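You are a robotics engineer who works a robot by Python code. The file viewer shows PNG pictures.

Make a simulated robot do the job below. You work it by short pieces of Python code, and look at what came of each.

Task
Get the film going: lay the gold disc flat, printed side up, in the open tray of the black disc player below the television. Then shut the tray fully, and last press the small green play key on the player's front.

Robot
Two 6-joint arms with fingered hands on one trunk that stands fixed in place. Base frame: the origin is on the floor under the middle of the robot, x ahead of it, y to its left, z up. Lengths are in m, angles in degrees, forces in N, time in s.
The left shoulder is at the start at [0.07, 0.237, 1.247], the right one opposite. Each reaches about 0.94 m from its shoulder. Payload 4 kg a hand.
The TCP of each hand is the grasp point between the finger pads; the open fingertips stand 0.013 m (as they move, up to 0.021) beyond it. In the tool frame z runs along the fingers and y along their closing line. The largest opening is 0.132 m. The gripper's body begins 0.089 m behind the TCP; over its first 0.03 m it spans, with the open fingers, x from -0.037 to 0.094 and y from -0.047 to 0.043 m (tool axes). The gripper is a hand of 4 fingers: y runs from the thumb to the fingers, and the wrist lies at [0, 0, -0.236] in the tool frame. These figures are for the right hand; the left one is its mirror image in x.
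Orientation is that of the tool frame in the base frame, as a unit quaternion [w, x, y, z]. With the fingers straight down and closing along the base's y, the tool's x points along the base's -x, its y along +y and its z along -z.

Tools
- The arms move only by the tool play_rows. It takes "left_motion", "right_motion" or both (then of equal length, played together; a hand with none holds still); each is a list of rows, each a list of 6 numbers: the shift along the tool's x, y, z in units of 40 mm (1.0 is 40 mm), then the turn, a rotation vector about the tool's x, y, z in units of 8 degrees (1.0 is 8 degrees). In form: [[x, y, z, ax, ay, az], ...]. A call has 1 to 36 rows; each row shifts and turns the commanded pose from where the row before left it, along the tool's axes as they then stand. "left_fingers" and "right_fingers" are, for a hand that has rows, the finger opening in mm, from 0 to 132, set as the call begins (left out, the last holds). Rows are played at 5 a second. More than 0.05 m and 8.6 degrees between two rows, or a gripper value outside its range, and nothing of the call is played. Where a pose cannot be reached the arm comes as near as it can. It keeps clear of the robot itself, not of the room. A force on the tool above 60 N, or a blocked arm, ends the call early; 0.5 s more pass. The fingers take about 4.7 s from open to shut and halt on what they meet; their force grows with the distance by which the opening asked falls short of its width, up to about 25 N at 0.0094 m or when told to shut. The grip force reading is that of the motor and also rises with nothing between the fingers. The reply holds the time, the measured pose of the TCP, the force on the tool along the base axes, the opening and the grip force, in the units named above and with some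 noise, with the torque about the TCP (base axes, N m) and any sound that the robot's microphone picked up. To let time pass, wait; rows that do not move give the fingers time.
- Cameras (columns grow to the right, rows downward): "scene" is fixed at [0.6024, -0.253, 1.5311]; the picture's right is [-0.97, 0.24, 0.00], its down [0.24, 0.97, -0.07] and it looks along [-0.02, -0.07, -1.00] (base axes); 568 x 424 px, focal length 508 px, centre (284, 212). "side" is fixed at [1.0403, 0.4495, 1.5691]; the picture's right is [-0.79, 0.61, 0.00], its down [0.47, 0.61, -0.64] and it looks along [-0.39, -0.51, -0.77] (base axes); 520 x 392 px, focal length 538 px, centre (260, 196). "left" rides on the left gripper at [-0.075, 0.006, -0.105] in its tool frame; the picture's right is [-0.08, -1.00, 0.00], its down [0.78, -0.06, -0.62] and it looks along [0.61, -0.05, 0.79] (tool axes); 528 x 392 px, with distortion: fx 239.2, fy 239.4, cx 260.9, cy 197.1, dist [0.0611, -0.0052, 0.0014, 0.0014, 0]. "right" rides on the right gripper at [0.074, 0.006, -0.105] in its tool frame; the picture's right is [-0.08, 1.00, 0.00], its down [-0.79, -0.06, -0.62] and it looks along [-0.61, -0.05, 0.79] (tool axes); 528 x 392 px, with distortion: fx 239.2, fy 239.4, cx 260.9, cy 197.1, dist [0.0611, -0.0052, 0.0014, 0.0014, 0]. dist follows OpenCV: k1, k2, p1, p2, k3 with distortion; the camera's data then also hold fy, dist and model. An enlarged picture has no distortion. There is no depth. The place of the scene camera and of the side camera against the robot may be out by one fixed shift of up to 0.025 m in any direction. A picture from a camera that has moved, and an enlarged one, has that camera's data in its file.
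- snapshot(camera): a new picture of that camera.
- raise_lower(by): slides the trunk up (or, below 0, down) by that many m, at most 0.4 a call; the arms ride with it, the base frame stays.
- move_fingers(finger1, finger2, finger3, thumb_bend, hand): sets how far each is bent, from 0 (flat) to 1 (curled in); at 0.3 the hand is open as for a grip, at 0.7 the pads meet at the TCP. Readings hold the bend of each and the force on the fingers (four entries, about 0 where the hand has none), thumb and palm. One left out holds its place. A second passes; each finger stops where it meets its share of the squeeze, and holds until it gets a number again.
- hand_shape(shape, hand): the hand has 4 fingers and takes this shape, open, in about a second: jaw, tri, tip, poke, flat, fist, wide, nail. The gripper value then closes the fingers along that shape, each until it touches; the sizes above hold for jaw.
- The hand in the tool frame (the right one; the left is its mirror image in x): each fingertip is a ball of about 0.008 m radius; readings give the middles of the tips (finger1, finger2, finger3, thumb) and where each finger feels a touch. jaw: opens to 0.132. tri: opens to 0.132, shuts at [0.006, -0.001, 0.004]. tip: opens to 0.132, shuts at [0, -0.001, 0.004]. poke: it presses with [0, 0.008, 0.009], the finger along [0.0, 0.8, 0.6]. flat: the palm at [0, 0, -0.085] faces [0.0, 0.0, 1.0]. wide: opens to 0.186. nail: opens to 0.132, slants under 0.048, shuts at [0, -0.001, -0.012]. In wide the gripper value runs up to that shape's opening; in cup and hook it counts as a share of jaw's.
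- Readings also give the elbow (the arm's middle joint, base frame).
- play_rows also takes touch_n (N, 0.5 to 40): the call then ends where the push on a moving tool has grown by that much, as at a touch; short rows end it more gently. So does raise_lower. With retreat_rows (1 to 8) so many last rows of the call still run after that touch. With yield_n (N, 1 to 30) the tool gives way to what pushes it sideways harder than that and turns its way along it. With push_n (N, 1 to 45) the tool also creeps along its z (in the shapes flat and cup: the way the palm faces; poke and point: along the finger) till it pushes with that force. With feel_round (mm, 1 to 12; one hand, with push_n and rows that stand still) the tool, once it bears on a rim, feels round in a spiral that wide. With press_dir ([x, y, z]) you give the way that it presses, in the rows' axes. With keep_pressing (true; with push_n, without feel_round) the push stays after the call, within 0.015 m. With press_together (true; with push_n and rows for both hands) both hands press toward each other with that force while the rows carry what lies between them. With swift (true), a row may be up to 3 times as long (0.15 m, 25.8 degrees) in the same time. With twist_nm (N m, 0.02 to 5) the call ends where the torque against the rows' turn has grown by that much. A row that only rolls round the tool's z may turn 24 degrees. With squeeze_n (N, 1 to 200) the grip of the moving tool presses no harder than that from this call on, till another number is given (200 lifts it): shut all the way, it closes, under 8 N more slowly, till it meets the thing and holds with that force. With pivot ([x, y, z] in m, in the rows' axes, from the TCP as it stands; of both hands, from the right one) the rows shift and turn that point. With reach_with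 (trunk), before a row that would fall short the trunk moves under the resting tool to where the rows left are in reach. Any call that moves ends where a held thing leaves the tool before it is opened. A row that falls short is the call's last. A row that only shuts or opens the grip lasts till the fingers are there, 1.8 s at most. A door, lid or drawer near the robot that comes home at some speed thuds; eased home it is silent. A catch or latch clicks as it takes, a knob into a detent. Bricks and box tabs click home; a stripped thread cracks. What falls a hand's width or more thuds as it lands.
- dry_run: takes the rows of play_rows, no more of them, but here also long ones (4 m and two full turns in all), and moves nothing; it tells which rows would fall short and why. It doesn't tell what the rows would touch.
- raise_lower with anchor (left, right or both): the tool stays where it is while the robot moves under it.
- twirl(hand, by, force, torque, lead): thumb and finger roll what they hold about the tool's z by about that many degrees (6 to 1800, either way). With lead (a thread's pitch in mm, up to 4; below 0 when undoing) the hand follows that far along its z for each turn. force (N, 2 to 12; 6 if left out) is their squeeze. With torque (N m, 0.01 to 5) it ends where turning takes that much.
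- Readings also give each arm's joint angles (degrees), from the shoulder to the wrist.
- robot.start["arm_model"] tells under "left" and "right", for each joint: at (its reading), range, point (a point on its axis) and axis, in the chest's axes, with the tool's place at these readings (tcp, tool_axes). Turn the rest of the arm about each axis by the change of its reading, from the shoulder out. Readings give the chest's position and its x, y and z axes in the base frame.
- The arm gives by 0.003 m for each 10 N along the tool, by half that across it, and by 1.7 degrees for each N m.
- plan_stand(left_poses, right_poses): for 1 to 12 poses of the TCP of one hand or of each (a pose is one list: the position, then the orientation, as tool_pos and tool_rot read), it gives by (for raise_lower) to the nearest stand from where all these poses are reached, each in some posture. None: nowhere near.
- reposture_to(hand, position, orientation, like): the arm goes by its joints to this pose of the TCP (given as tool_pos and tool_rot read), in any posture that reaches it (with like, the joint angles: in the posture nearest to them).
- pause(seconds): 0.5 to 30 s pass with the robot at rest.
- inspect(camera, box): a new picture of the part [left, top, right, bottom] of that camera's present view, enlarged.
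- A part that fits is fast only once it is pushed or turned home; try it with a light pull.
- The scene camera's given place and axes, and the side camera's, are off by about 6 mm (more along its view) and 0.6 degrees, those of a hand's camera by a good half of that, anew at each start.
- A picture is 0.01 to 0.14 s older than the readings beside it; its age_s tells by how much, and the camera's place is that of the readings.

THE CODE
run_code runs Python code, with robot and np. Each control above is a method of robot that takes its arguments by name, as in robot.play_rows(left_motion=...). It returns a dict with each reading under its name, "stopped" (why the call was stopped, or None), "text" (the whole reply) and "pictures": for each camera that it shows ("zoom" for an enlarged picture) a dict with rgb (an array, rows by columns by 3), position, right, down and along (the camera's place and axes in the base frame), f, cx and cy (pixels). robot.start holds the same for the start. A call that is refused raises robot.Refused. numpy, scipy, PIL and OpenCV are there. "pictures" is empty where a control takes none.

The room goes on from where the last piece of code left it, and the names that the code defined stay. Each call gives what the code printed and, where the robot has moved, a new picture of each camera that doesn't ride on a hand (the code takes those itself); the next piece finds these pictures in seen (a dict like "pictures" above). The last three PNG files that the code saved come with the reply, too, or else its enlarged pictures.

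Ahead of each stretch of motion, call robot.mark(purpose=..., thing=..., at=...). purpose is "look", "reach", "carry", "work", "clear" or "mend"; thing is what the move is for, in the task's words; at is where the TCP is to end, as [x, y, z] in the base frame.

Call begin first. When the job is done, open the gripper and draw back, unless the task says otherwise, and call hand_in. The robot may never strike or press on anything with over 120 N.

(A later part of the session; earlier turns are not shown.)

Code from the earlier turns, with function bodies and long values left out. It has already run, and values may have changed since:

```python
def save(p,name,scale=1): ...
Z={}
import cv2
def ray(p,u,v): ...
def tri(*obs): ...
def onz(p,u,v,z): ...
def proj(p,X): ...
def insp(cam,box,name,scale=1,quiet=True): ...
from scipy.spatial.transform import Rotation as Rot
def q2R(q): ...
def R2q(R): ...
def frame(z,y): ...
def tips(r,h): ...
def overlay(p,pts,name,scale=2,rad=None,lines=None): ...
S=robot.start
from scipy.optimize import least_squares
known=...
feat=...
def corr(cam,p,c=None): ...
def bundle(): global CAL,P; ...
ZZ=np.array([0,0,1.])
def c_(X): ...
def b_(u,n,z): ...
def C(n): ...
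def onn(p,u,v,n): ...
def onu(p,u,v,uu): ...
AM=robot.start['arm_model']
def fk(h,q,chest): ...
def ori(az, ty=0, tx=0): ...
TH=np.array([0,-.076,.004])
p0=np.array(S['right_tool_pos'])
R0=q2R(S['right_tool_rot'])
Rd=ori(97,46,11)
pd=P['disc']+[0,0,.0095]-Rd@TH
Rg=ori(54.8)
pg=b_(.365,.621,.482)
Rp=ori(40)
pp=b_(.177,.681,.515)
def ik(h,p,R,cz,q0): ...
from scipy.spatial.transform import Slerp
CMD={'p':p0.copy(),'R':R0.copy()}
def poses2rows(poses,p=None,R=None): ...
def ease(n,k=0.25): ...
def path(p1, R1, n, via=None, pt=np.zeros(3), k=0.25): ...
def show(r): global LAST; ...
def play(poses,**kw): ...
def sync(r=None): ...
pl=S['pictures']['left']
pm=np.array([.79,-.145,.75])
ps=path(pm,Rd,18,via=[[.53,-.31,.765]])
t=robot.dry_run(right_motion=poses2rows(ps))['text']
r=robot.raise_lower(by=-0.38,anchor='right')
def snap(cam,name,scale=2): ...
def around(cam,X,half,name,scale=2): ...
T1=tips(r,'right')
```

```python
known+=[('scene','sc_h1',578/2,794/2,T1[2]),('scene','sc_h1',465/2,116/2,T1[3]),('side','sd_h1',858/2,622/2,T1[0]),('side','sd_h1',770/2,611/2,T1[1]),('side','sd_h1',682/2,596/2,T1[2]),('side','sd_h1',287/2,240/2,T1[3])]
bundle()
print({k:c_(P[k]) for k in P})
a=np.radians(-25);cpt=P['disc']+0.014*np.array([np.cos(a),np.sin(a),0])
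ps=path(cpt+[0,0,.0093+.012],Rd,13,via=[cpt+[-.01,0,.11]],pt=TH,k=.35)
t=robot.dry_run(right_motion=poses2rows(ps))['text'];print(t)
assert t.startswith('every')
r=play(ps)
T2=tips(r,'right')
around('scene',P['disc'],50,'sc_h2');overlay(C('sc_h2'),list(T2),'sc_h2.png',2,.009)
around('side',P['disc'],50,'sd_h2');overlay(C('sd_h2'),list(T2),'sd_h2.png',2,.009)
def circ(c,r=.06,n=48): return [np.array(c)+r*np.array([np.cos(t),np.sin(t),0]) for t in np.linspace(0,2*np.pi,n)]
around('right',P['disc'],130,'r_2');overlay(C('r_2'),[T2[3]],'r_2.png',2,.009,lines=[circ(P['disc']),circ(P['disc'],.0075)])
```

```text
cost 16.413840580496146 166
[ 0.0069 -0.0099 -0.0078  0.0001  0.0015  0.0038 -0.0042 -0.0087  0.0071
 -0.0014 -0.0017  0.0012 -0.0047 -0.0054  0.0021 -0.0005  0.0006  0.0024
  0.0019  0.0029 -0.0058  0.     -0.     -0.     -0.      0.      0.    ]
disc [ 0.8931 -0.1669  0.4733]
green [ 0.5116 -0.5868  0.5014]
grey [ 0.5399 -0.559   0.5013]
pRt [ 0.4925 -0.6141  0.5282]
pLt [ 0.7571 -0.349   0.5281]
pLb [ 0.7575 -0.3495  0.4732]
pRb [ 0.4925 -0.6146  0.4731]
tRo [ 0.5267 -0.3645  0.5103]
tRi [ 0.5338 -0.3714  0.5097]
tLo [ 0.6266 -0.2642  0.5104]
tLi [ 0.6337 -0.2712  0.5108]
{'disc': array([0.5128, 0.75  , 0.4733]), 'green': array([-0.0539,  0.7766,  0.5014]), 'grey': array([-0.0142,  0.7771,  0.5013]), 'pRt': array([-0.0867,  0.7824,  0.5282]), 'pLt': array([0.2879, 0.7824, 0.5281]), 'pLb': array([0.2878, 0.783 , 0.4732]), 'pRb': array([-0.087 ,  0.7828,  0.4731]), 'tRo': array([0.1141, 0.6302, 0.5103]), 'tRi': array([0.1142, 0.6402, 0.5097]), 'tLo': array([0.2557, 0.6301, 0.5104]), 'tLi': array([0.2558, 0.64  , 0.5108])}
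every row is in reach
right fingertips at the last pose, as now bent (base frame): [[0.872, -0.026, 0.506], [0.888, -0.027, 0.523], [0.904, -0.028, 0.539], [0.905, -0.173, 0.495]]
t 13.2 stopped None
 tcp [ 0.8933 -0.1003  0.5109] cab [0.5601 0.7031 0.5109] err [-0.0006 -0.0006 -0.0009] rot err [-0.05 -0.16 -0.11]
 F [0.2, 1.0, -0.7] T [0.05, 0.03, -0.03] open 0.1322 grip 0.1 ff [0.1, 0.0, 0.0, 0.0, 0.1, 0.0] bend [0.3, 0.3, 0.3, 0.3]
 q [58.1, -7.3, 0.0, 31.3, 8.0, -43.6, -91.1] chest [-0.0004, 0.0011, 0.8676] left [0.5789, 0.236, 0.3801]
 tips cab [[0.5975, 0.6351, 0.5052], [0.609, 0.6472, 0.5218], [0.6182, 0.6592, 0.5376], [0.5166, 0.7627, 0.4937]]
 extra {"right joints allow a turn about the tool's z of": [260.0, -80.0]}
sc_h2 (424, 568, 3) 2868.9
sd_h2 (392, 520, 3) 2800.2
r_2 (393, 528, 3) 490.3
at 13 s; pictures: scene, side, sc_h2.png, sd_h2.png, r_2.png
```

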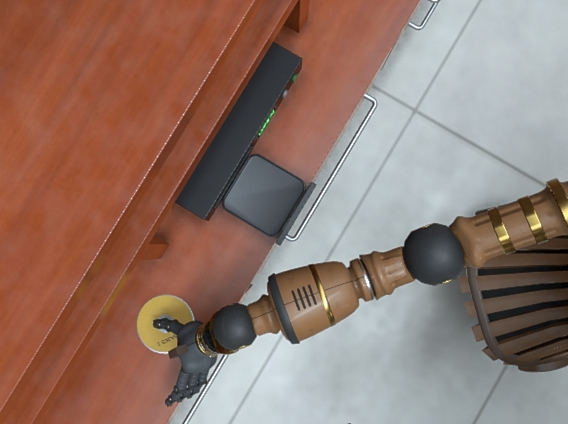

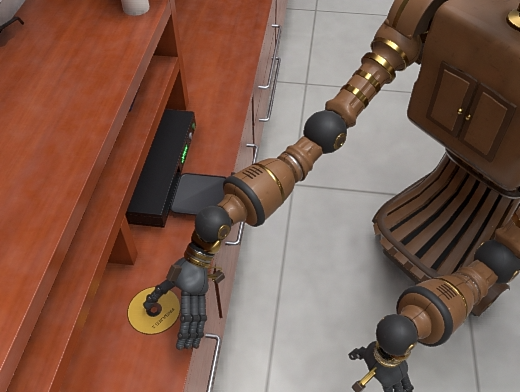

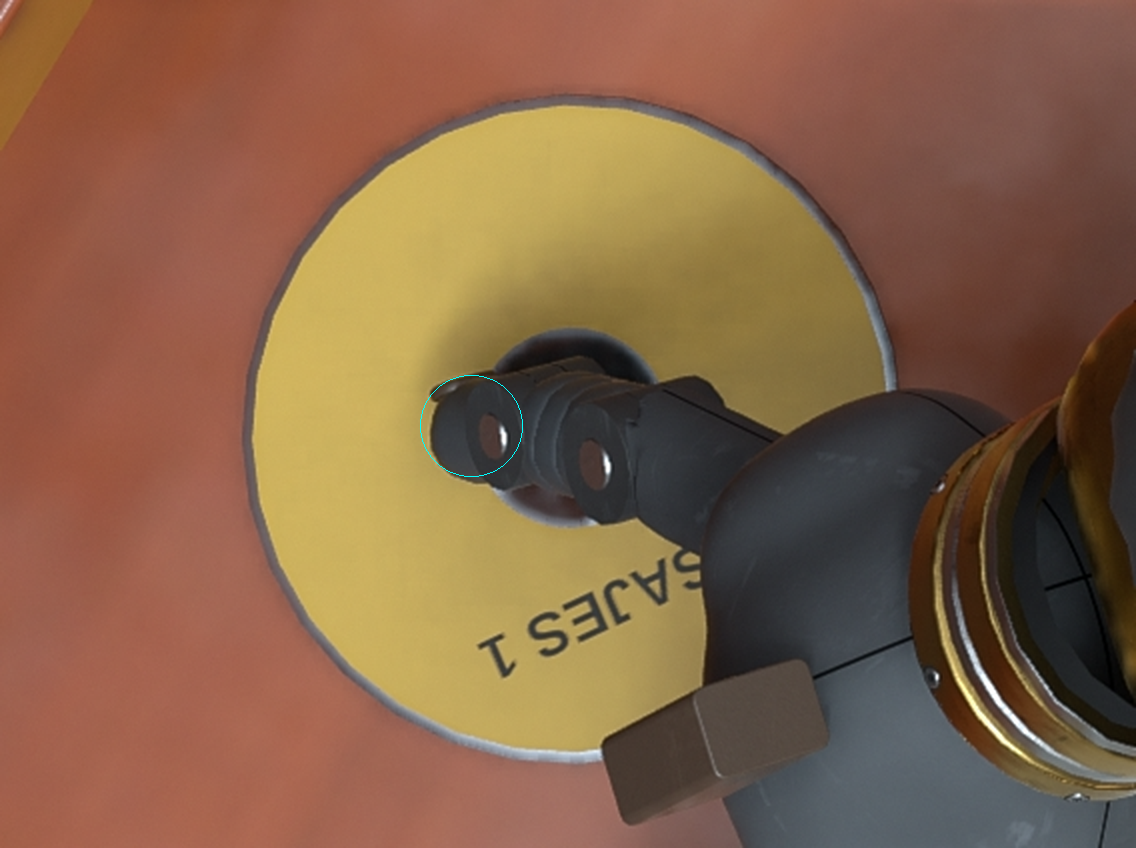

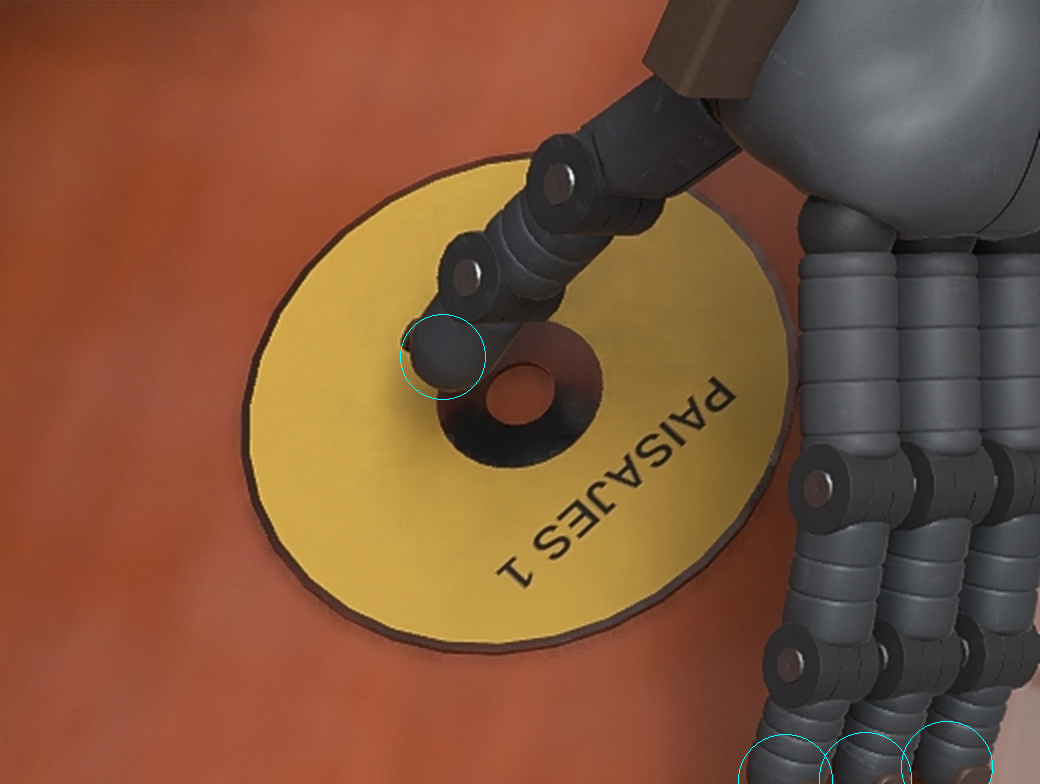

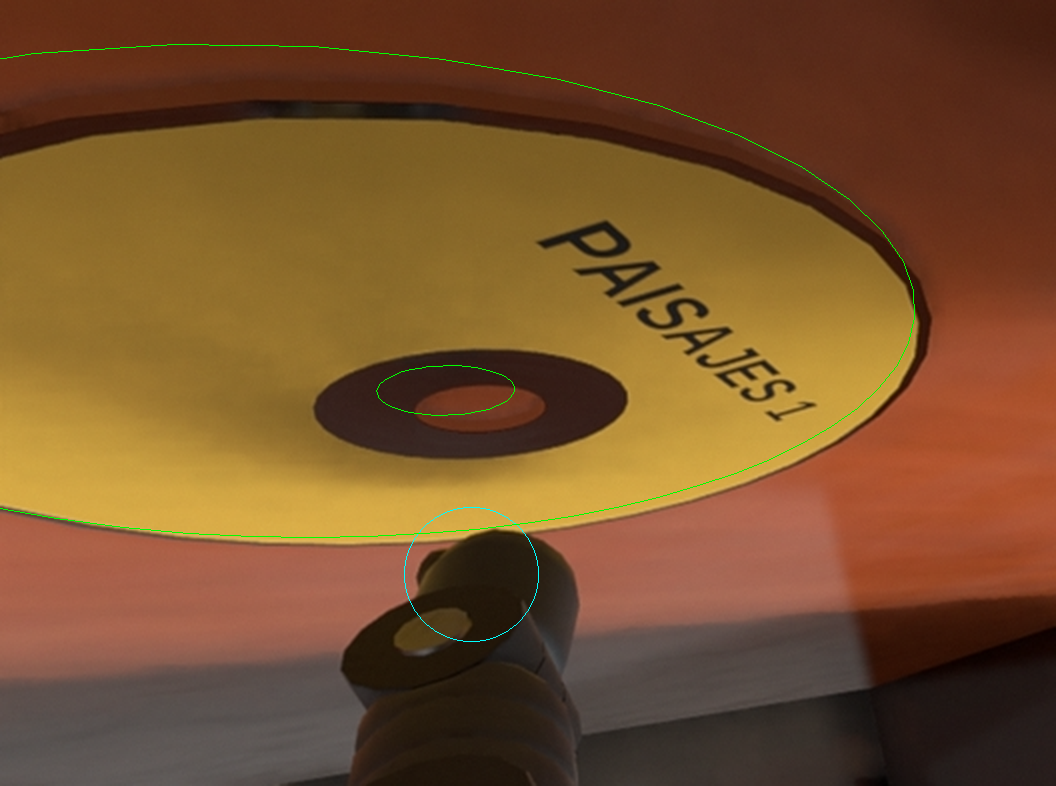

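```python
known+=[('right','r_2',499/2,595/2,T2[3]),('scene','sc_h2',481/2,432/2,T2[3]),('side','sd_h2',452/2,351/2,T2[3])]
feat['disc'].append(('right','r_2',480/2,409/2))
ps=[(CMD['p']+[0,0,-.002*(i+1)],CMD['R']) for i in range(8)]
r=play(ps,touch_n=2.0)
print(r['text'])
T3=tips(r,'right')
insp('right',[350,95,500,240],'r_f',2)
insp('right',[40,100,240,250],'r_t',2)
print([proj(C('r_f'),X)*2 for X in T3],proj(C('r_t'),T3[3])*2)
```

```text
t 15.5 stopped stopped in row 8 (right hand): the force on the tool changed by as much as was asked; the commanded pose now lies on the row's line, as far along as the tool got
 tcp [ 0.8939 -0.1005  0.4991] cab [0.5604 0.7036 0.4991] err [-0.     -0.0008  0.0033] rot err [-0.09 -0.17 -0.  ]
 F [-0.6, -1.0, -0.4] T [-0.07, -0.02, -0.02] open 0.1322 grip 0.1 ff [0.0, 0.0, 0.0, 0.0, 0.3, 0.0] bend [0.3, 0.3, 0.3, 0.3]
 q [59.5, -7.2, 0.0, 26.5, 8.7, -40.3, -91.9] chest [-0.0005, 0.0011, 0.8676] left [0.5788, 0.236, 0.3801]
 tips cab [[0.5977, 0.6356, 0.4933], [0.6092, 0.6477, 0.5099], [0.6185, 0.6596, 0.5258], [0.5169, 0.7633, 0.482]]
 extra {'right_touch': [None, None, None, [0.0057, -0.0852, 0.0117]], "right joints allow a turn about the tool's z of": [260.0, -80.0], 'stopped in row 8 (right hand)': "the force on the tool changed by as much as was asked; the commanded pose now lies on the row's line, as far along as the tool got"}
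time: 15.5
left_tool_pos: [0.5788, 0.236, 0.3801]
left_tool_rot: [0.0, 0.0, 1.0, 0.0]
left_wrist_force: [0.1, 0.8, 0.1]
left_wrist_torque: [0.0, 0.01, -0.03]
left_opening: 0.1318
left_grip_force: 0.1
left_shape: jaw
left_bend: [0.3, 0.3, 0.3, 0.3]
left_finger forces: [0.0, 0.0, 0.0, 0.1, 0.1, 0.1]
left_fingertips: [[-0.023, 0.074, 0.0045], [0.0, 0.0747, 0.005], [0.024, 0.0736, 0.0046], [-0.0004, -0.0762, 0.0042]]
left_joint angles: [23.6, 0.0, 0.0, 82.7, 0.0, -106.4, 90.0]
left_elbow: [0.2424, 0.2371, 0.5534]
right_tool_pos: [0.8939, -0.1005, 0.4991]
right_tool_rot: [0.384, -0.019, 0.916, 0.111]
right_wrist_force: [-0.6, -1.0, -0.4]
right_wrist_torque: [-0.07, -0.02, -0.02]
right_opening: 0.1322
right_grip_force: 0.1
right_shape: jaw
right_bend: [0.3, 0.3, 0.3, 0.3]
right_finger forces: [0.0, 0.0, 0.0, 0.0, 0.3, 0.0]
right_fingertips: [[0.0232, 0.0741, 0.0049], [-0.0003, 0.0748, 0.0052], [-0.0222, 0.0742, 0.0045], [0.0003, -0.0757, 0.0038]]
right_touch: [-, -, -, [0.0057, -0.0852, 0.0117]]
right_joint angles: [59.5, -7.2, 0.0, 26.5, 8.7, -40.3, -91.9]
right_elbow: [0.395, -0.1904, 0.7148]
right joints allow a turn about the tool's z of: [260.0, -80.0]
trunk travel left (down, up): [-0.35, 0.59]
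chest position: [-0.0005, 0.0011, 0.8676]
chest axes: [[1.0, 0.0001, -0.0004], [-0.0001, 1.0, 0.0], [0.0004, 0.0, 1.0]]
stopped in row 8 (right hand): the force on the tool changed by as much as was asked; the commanded pose now lies on the row's line, as far along as the tool got
r_f (393, 528, 3) 658.7
r_t (393, 528, 3) 631.0
[array([520.5272, 171.9983]), array([446.3066, 406.7175]), array([383.0052, 587.7619]), array([-1088.9239,   501.0896])] [421.5048 458.6389]
at 15 s; pictures: scene, side, r_f.png, r_t.png
```

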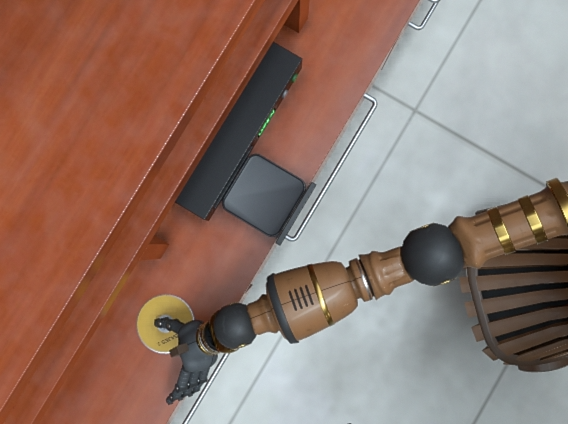

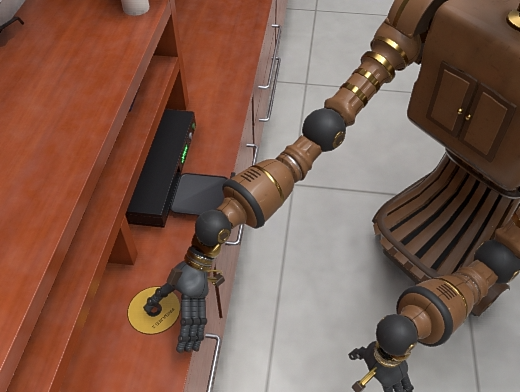

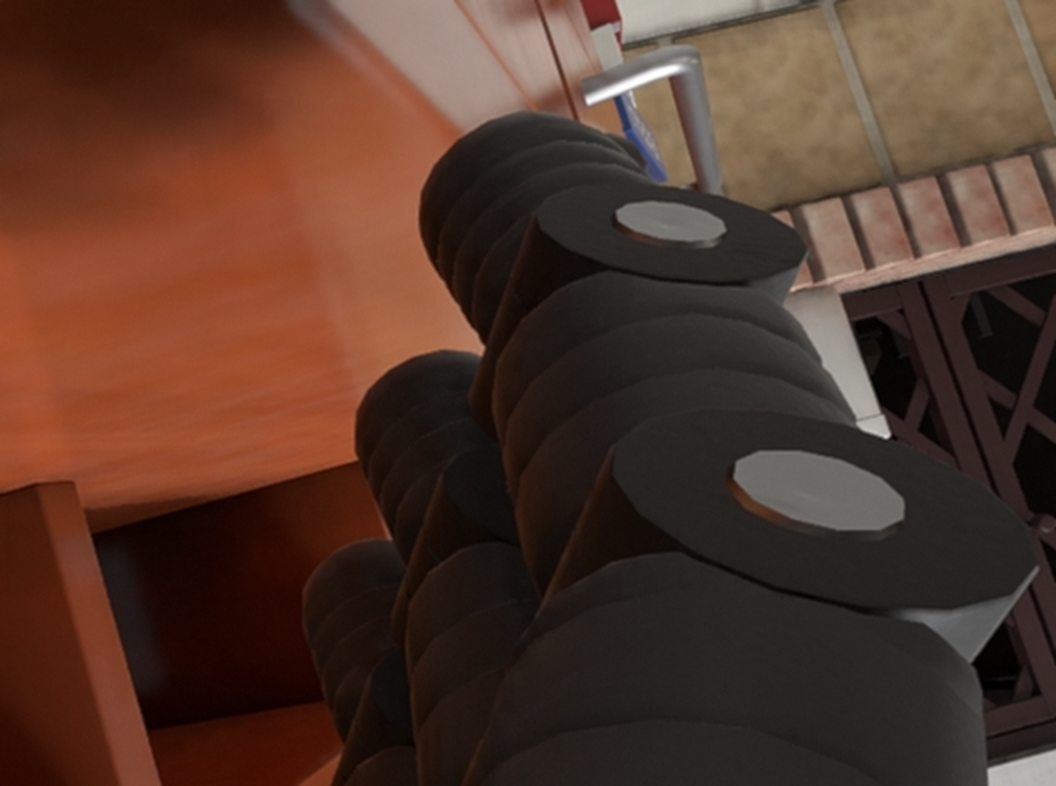

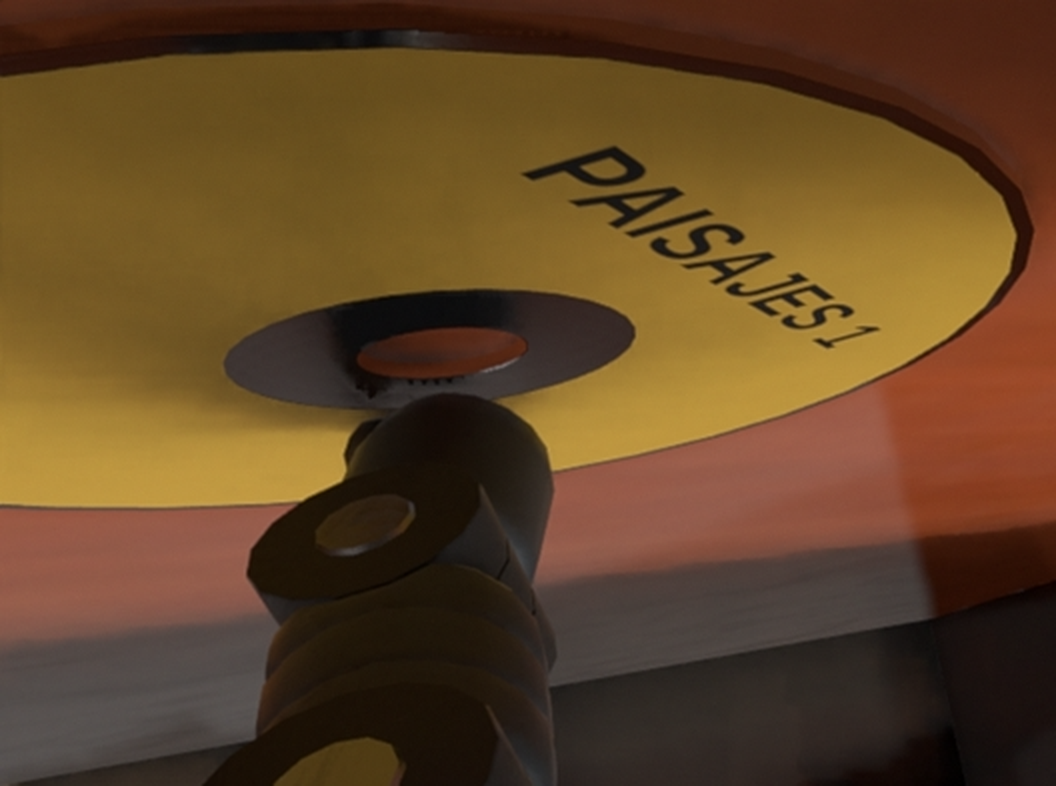

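```python
known+=[('right','r_f',528/2,208/2,T3[0]),('right','r_f',455/2,436/2,T3[1]),('right','r_f',391/2,617/2,T3[2]),('right','r_t',455/2,483/2,T3[3])]
feat['disc'].append(('right','r_t',442/2,353/2))
bundle()
CMD['p'][2]=LAST['right_tool_pos'][2]+0.0007
th=CMD['p']+CMD['R']@TH;print(c_(th))
R1=ori(95,42,-6)
ps=path(b_(.490,.722,th[2]-.0015),R1,10,via=[b_(.512,.738,th[2]-.001)],pt=TH,k=.3)
F1=np.array([.023,.074,.005]);CAMC=np.array([.094,-.01,-.089])
for p,R in ps: print(c_(p+R@F1),c_(p+R@CAMC))
t=robot.dry_run(right_motion=poses2rows(ps))['text'];print(t)
assert t.startswith('every')
robot.mark(purpose='work',thing='gold disc',at=[float(x) for x in ps[-1][0]])
r=play(ps,push_n=2.5,press_dir=[float(x) for x in ps[4][1].T@-ZZ])
T4=tips(r,'right')
around('scene',T4[3],50,'sc_h4');around('side',T4[3],50,'sd_h4');snap('right','r_4')
```

```text
cost 25.568594132463765 193
[ 0.0065 -0.008  -0.0061  0.0001  0.0026  0.0043 -0.0006 -0.0099  0.0076
 -0.0018 -0.0025  0.002  -0.0057 -0.0066  0.0028 -0.0027 -0.0019  0.0004
 -0.0002  0.0028 -0.0059  0.     -0.      0.      0.     -0.      0.    ]
disc [ 0.8941 -0.1674  0.4722]
green [ 0.5111 -0.5895  0.4988]
grey [ 0.5396 -0.5616  0.4987]
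pRt [ 0.4918 -0.6168  0.5263]
pLt [ 0.7577 -0.3502  0.5265]
pLb [ 0.758  -0.3511  0.4709]
pRb [ 0.4919 -0.6176  0.4705]
tRo [ 0.5263 -0.3657  0.5083]
tRi [ 0.5335 -0.3728  0.5076]
tLo [ 0.6267 -0.2653  0.5085]
tLi [ 0.6339 -0.2721  0.5094]
[0.5176 0.7632 0.4826]
[0.5982 0.6333 0.4925] [0.4536 0.6281 0.4917]
[0.5975 0.6293 0.4887] [0.453  0.6238 0.4908]
[0.596  0.6237 0.4831] [0.4516 0.6175 0.4894]
[0.5937 0.6184 0.4773] [0.4496 0.6114 0.4879]
[0.5908 0.6136 0.4716] [0.4471 0.6057 0.4864]
[0.5871 0.6091 0.4659] [0.444  0.6003 0.4849]
[0.5828 0.6051 0.4603] [0.4403 0.5952 0.4833]
[0.5779 0.6016 0.4547] [0.4362 0.5905 0.4818]
[0.5742 0.5995 0.4511] [0.4331 0.5876 0.4808]
[0.5723 0.5985 0.4493] [0.4315 0.5863 0.4804]
every row is in reach
right fingertips at the last pose, as now bent (base frame): [[0.828, -0.019, 0.449], [0.844, -0.016, 0.464], [0.861, -0.013, 0.479], [0.857, -0.163, 0.48]]
t 18.0 stopped None
 tcp [ 0.8476 -0.088   0.4744] cab [0.5365 0.662  0.4744] err [-0.0003 -0.0001 -0.0017] rot err [-0.3   0.09  0.2 ]
 F [1.0, 0.9, 2.4] T [-0.18, -0.03, 0.03] open 0.1323 grip 0.1 ff [0.0, 0.0, 0.0, 0.0, 2.4, 0.1] bend [0.3, 0.3, 0.3, 0.3]
 q [48.7, -14.1, 0.0, 43.5, -19.6, -51.8, -84.0] chest [-0.0007, 0.0012, 0.8676] left [0.5788, 0.236, 0.3802]
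 tips cab [[0.5716, 0.5981, 0.4473], [0.5868, 0.6076, 0.4626], [0.5996, 0.617, 0.4777], [0.489, 0.7219, 0.4807]]
 extra {'right_touch': [None, None, None, [0.005, -0.0752, 0.0091]], "right joints allow a turn about the tool's z of": [250.0, -80.0]}
sc_h4 (424, 568, 3) 2868.9
sd_h4 (392, 520, 3) 2800.2
at 18 s; pictures: scene, side, sc_h4.png, sd_h4.png, r_4.png
```

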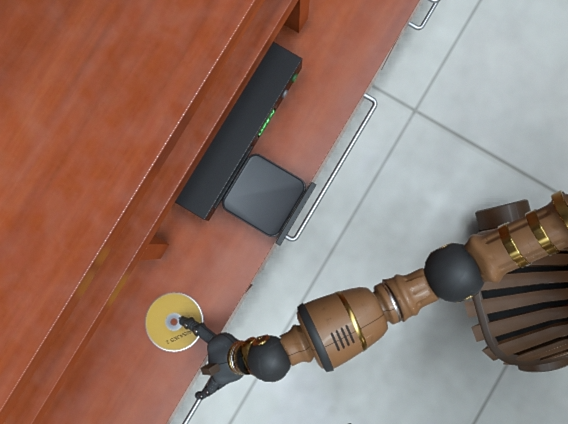

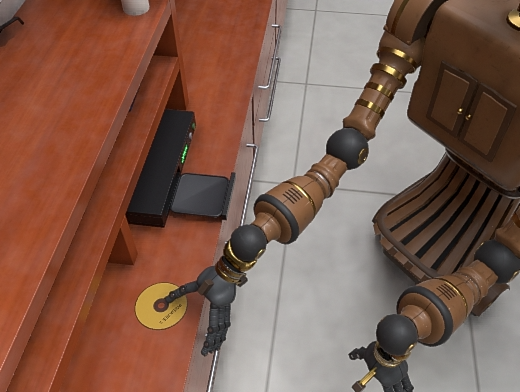

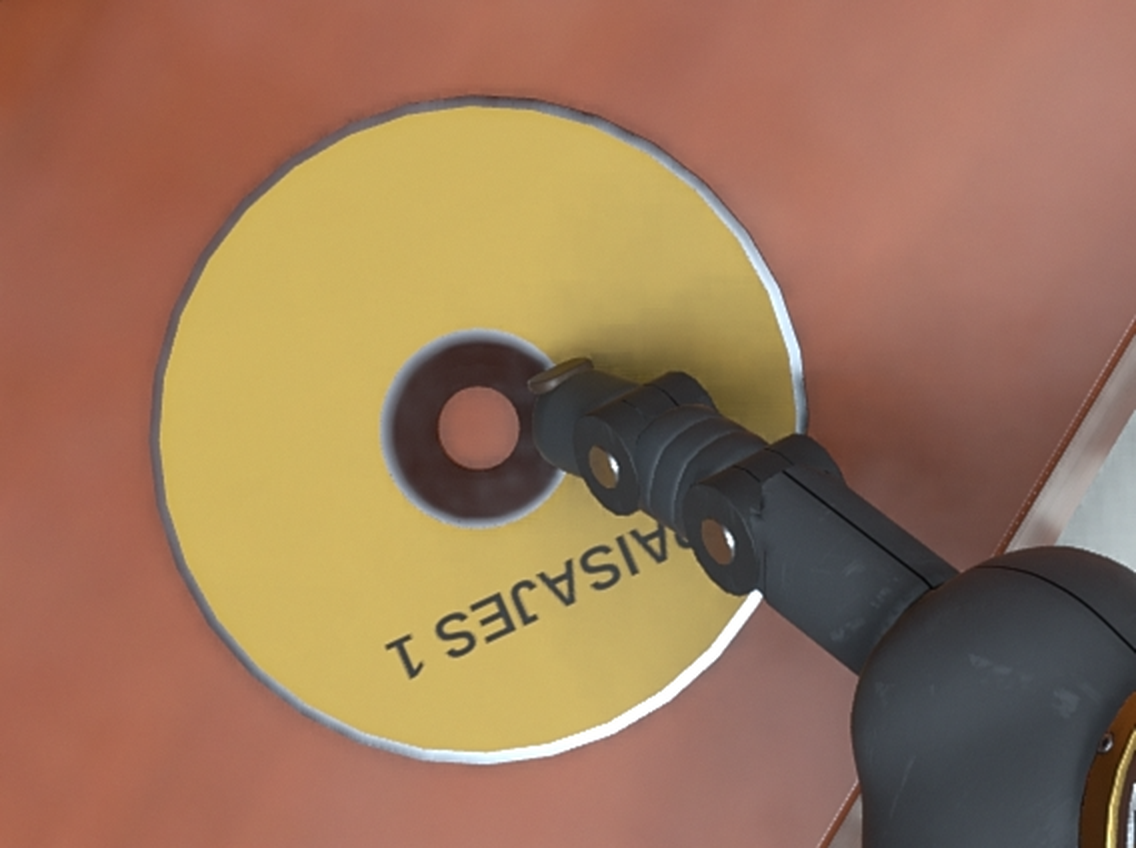

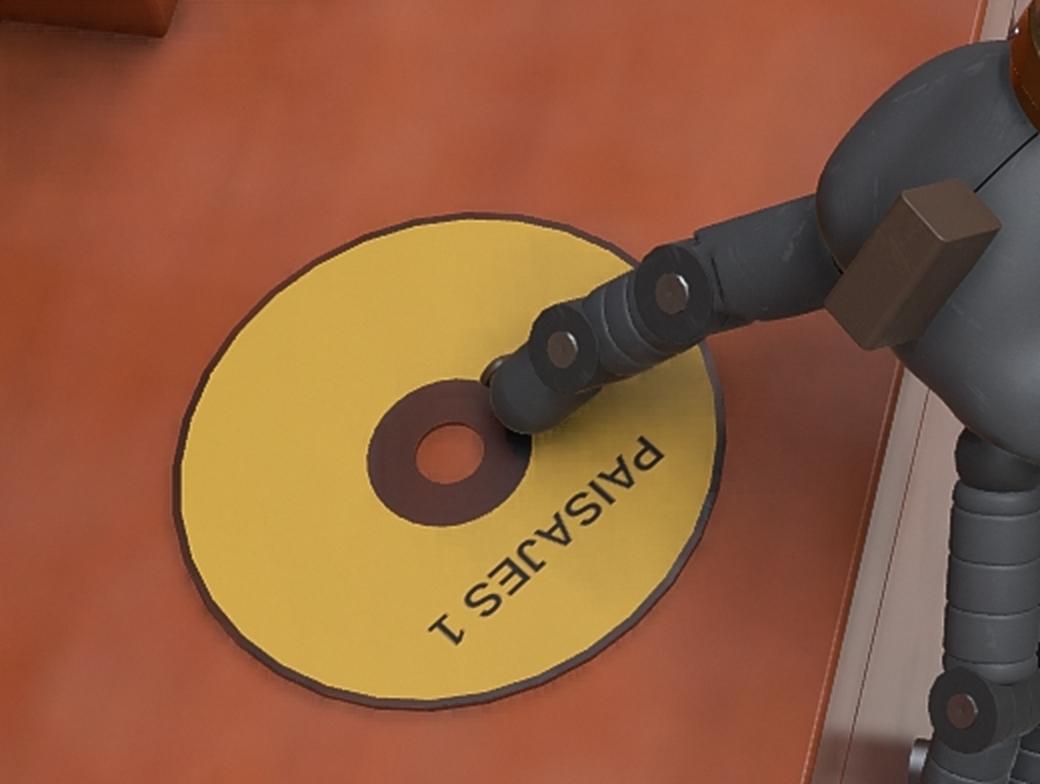

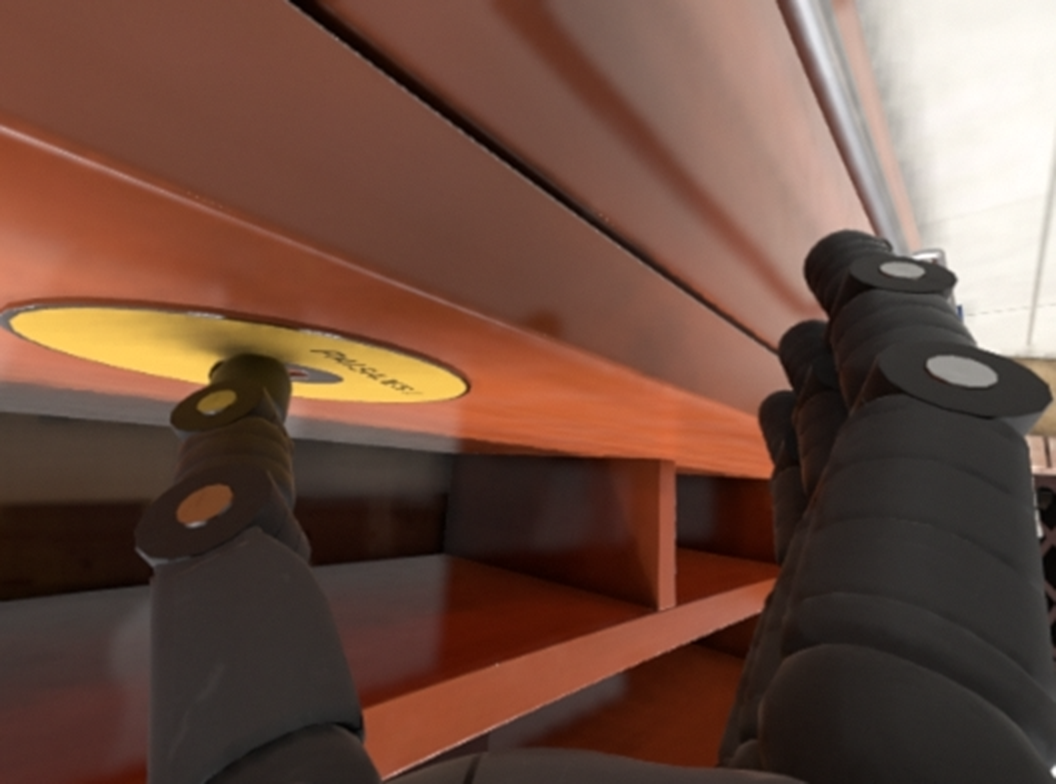

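```python
def yellow_pts(p):
    hsv=cv2.cvtColor(p['rgb'],cv2.COLOR_RGB2HSV)
    m=((hsv[...,0]>=17)&(hsv[...,0]<=34)&(hsv[...,1]>90)&(hsv[...,2]>70)).astype(np.uint8)
    m=cv2.morphologyEx(m,cv2.MORPH_OPEN,np.ones((3,3),np.uint8))
    cs,_=cv2.findContours(m,cv2.RETR_LIST,cv2.CHAIN_APPROX_NONE)
    cs=[c[:,0,:] for c in cs if len(c)>40]
    if not cs: return np.zeros((0,2))
    pts=np.vstack(cs).astype(float)+.5
    H,W=m.shape
    return pts[(pts[:,0]>2)&(pts[:,0]<W-2)&(pts[:,1]>2)&(pts[:,1]<H-2)]
def finddisc(name,z,rad=.058):
    p=C(name);pts=yellow_pts(p)[::2]
    X=np.array([onz(p,u,v,z)[:2] for u,v in pts]);best=(0,None);rng=np.random.default_rng(0)
    for _ in range(600):
        a,b=X[rng.choice(len(X),2)];d=np.linalg.norm(a-b)
        if d<.02 or d>2*rad: continue
        nn=np.array([-(b-a)[1],(b-a)[0]])/d
        for s in(1,-1):
            c=(a+b)/2+s*nn*np.sqrt(rad**2-d*d/4);k=(np.abs(np.linalg.norm(X-c,axis=1)-rad)<.001).sum()
            if k>best[0]:best=(k,c)
    c=best[1];r_=rad
    for _ in range(3):
        I=np.abs(np.linalg.norm(X-c,axis=1)-r_)<.001
        s=least_squares(lambda x:np.r_[np.linalg.norm(X[I]-x[:2],axis=1)-x[2],(x[2]-rad)*2],np.r_[c,r_]);c,r_=s.x[:2],s.x[2]
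    X0=np.r_[c,z];print(name,'disc cab',c_(X0),'r',round(r_,4),'n',I.sum());return X0
ZT=.472
finddisc('sc_h4',ZT);finddisc('sd_h4',ZT);finddisc('sc_disc',ZT);finddisc('sd_disc',ZT)
for u,v in [(1135,535),(950,846)]: print('edge sc',c_(onz(C('sc_post'),u/2,v/2,.4705)))
for u,v in [(936,208),(813,782)]: print('edge sd',c_(onz(C('sd_post'),u/2,v/2,.4705)))
print({k:c_(P[k]) for k in P})
for u,v in [(2,127),(300,270),(500,362)]: print('edge r',c_(onn(C('r_4'),u/2,v/2,.644)))
around('scene',b_(.37,.644,.47),30,'sc_edge');around('side',b_(.37,.644,.47),40,'sd_edge')
```

```text
sc_h4 disc cab [0.5003 0.7382 0.472 ] r 0.0573 n 413
sd_h4 disc cab [0.5002 0.738  0.472 ] r 0.0577 n 340
sc_disc disc cab [0.5129 0.7516 0.472 ] r 0.0574 n 452
sd_disc disc cab [0.5128 0.7514 0.472 ] r 0.0578 n 391
edge sc [0.312  0.6452 0.4705]
edge sc [0.4165 0.6451 0.4705]
edge sd [0.246  0.645  0.4705]
edge sd [0.5233 0.6425 0.4705]
{'disc': array([0.5131, 0.751 , 0.4722]), 'green': array([-0.0562,  0.7782,  0.4988]), 'grey': array([-0.0162,  0.7786,  0.4987]), 'pRt': array([-0.089 ,  0.7838,  0.5263]), 'pLt': array([0.2874, 0.7837, 0.5265]), 'pLb': array([0.287 , 0.7845, 0.4709]), 'pRb': array([-0.0896,  0.7844,  0.4705]), 'tRo': array([0.113 , 0.6309, 0.5083]), 'tRi': array([0.1131, 0.6409, 0.5076]), 'tLo': array([0.255 , 0.631 , 0.5085]), 'tLi': array([0.2552, 0.6409, 0.5094])}
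edge r [0.4402 0.644  0.4708]
edge r [0.4671 0.644  0.4744]
edge r [0.5057 0.644  0.4787]
sc_edge (424, 568, 3) 4781.4
sd_edge (392, 520, 3) 3500.3
at 18 s; pictures: sc_edge.png, sd_edge.png
```

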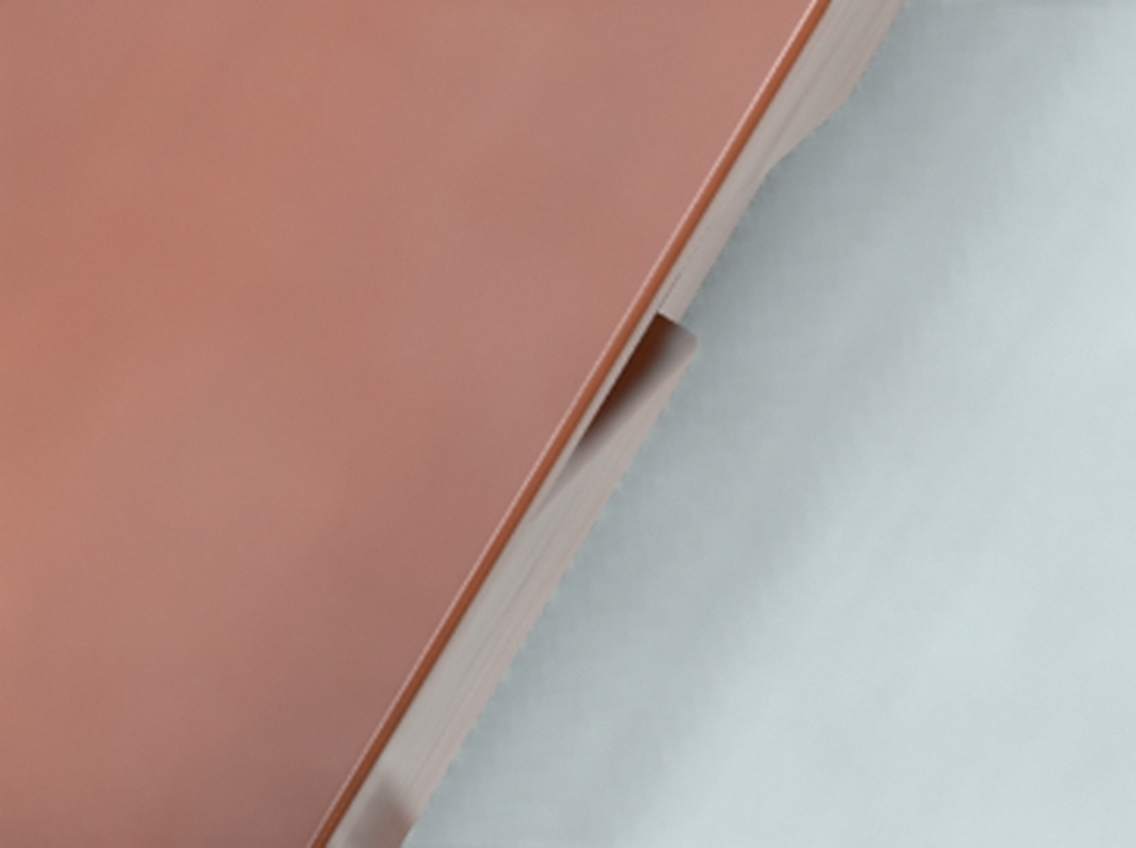

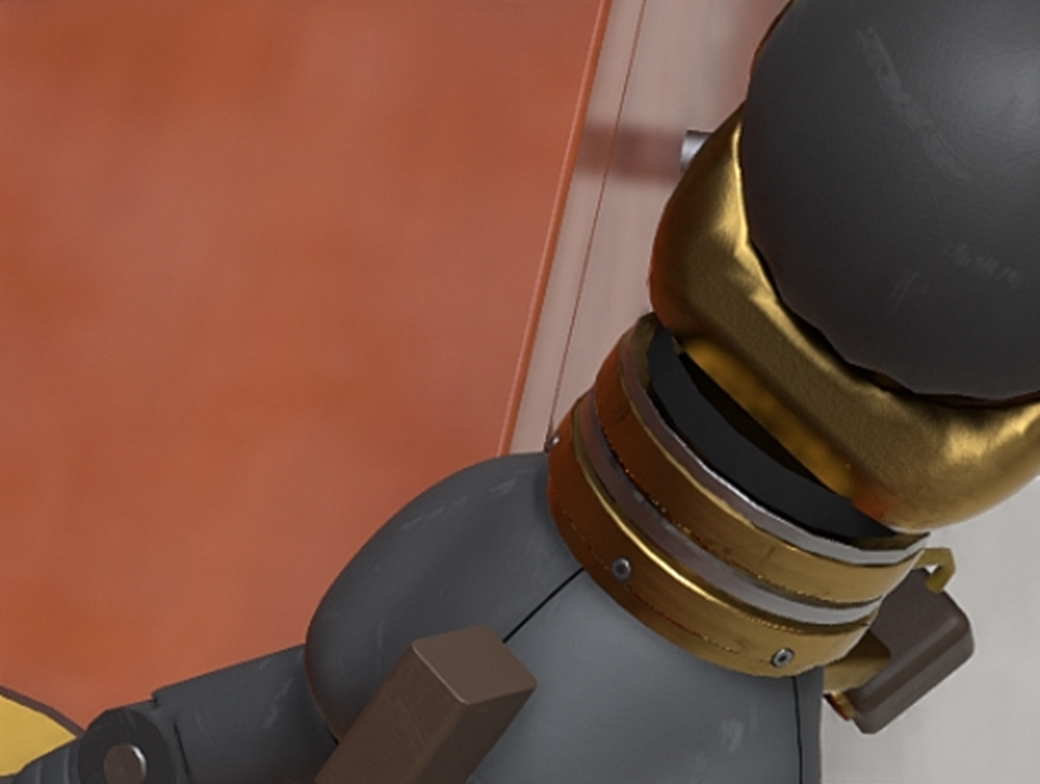

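```python
for u,v in [(832,2),(326,846)]: print('edge outer',c_(onz(C('sc_edge'),u/2,v/2,.469)))
CMD['p'][2]=LAST['right_tool_pos'][2]
th=CMD['p']+CMD['R']@TH
R2=ori(90,10,-6)
ps=path(b_(.360,.680,th[2]),R2,16,pt=TH,k=.25)
t=robot.dry_run(right_motion=poses2rows(ps))['text'];print(t)
assert t.startswith('every')
robot.mark(purpose='work',thing='gold disc',at=[float(x) for x in ps[-1][0]])
r=play(ps,push_n=2.5,press_dir=[float(x) for x in ps[7][1].T@-ZZ])
T5=tips(r,'right')
around('scene',T5[3],50,'sc_h5');around('side',T5[3],50,'sd_h5');snap('right','r_5')
D=finddisc('sc_h5',ZT);finddisc('sd_h5',ZT);finddisc('r_5',ZT)
```

```text
edge outer [0.3148 0.6442 0.469 ]
edge outer [0.4214 0.6445 0.469 ]
every row is in reach
right fingertips at the last pose, as now bent (base frame): [[0.713, -0.078, 0.458], [0.735, -0.078, 0.462], [0.758, -0.077, 0.466], [0.735, -0.227, 0.48]]
t 21.9 stopped None
 tcp [ 0.7354 -0.1504  0.4769] cab [0.4131 0.6267 0.4769] err [ 0.0005 -0.0008  0.0015] rot err [ 0.   -0.21  0.18]
 F [-0.1, 0.2, 1.0] T [-0.01, -0.02, -0.02] open 0.1307 grip 0.0 ff [0.0, 0.1, 0.0, 0.0, 0.6, 0.0] bend [0.3, 0.3, 0.3, 0.31]
 q [49.2, -10.8, 0.0, 53.4, -14.3, -93.5, -85.1] chest [-0.0005, 0.0011, 0.8676] left [0.5788, 0.236, 0.3802]
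 tips cab [[0.4489, 0.5597, 0.4603], [0.4661, 0.5753, 0.464], [0.4812, 0.5905, 0.4687], [0.3601, 0.6801, 0.4814]]
 extra {'right_touch': [None, None, None, [0.003, -0.0736, 0.0112]], "right joints allow a turn about the tool's z of": [250.0, -80.0]}
sc_h5 (424, 568, 3) 2868.9
sd_h5 (392, 520, 3) 2800.2
sc_h5 disc cab [0.3695 0.6937 0.472 ] r 0.0571 n 411
sd_h5 disc cab [0.3691 0.6938 0.472 ] r 0.0576 n 262
r_5 disc cab [0.3697 0.6945 0.472 ] r 0.0574 n 210
at 22 s; pictures: scene, side, sc_h5.png, sd_h5.png, r_5.png
```

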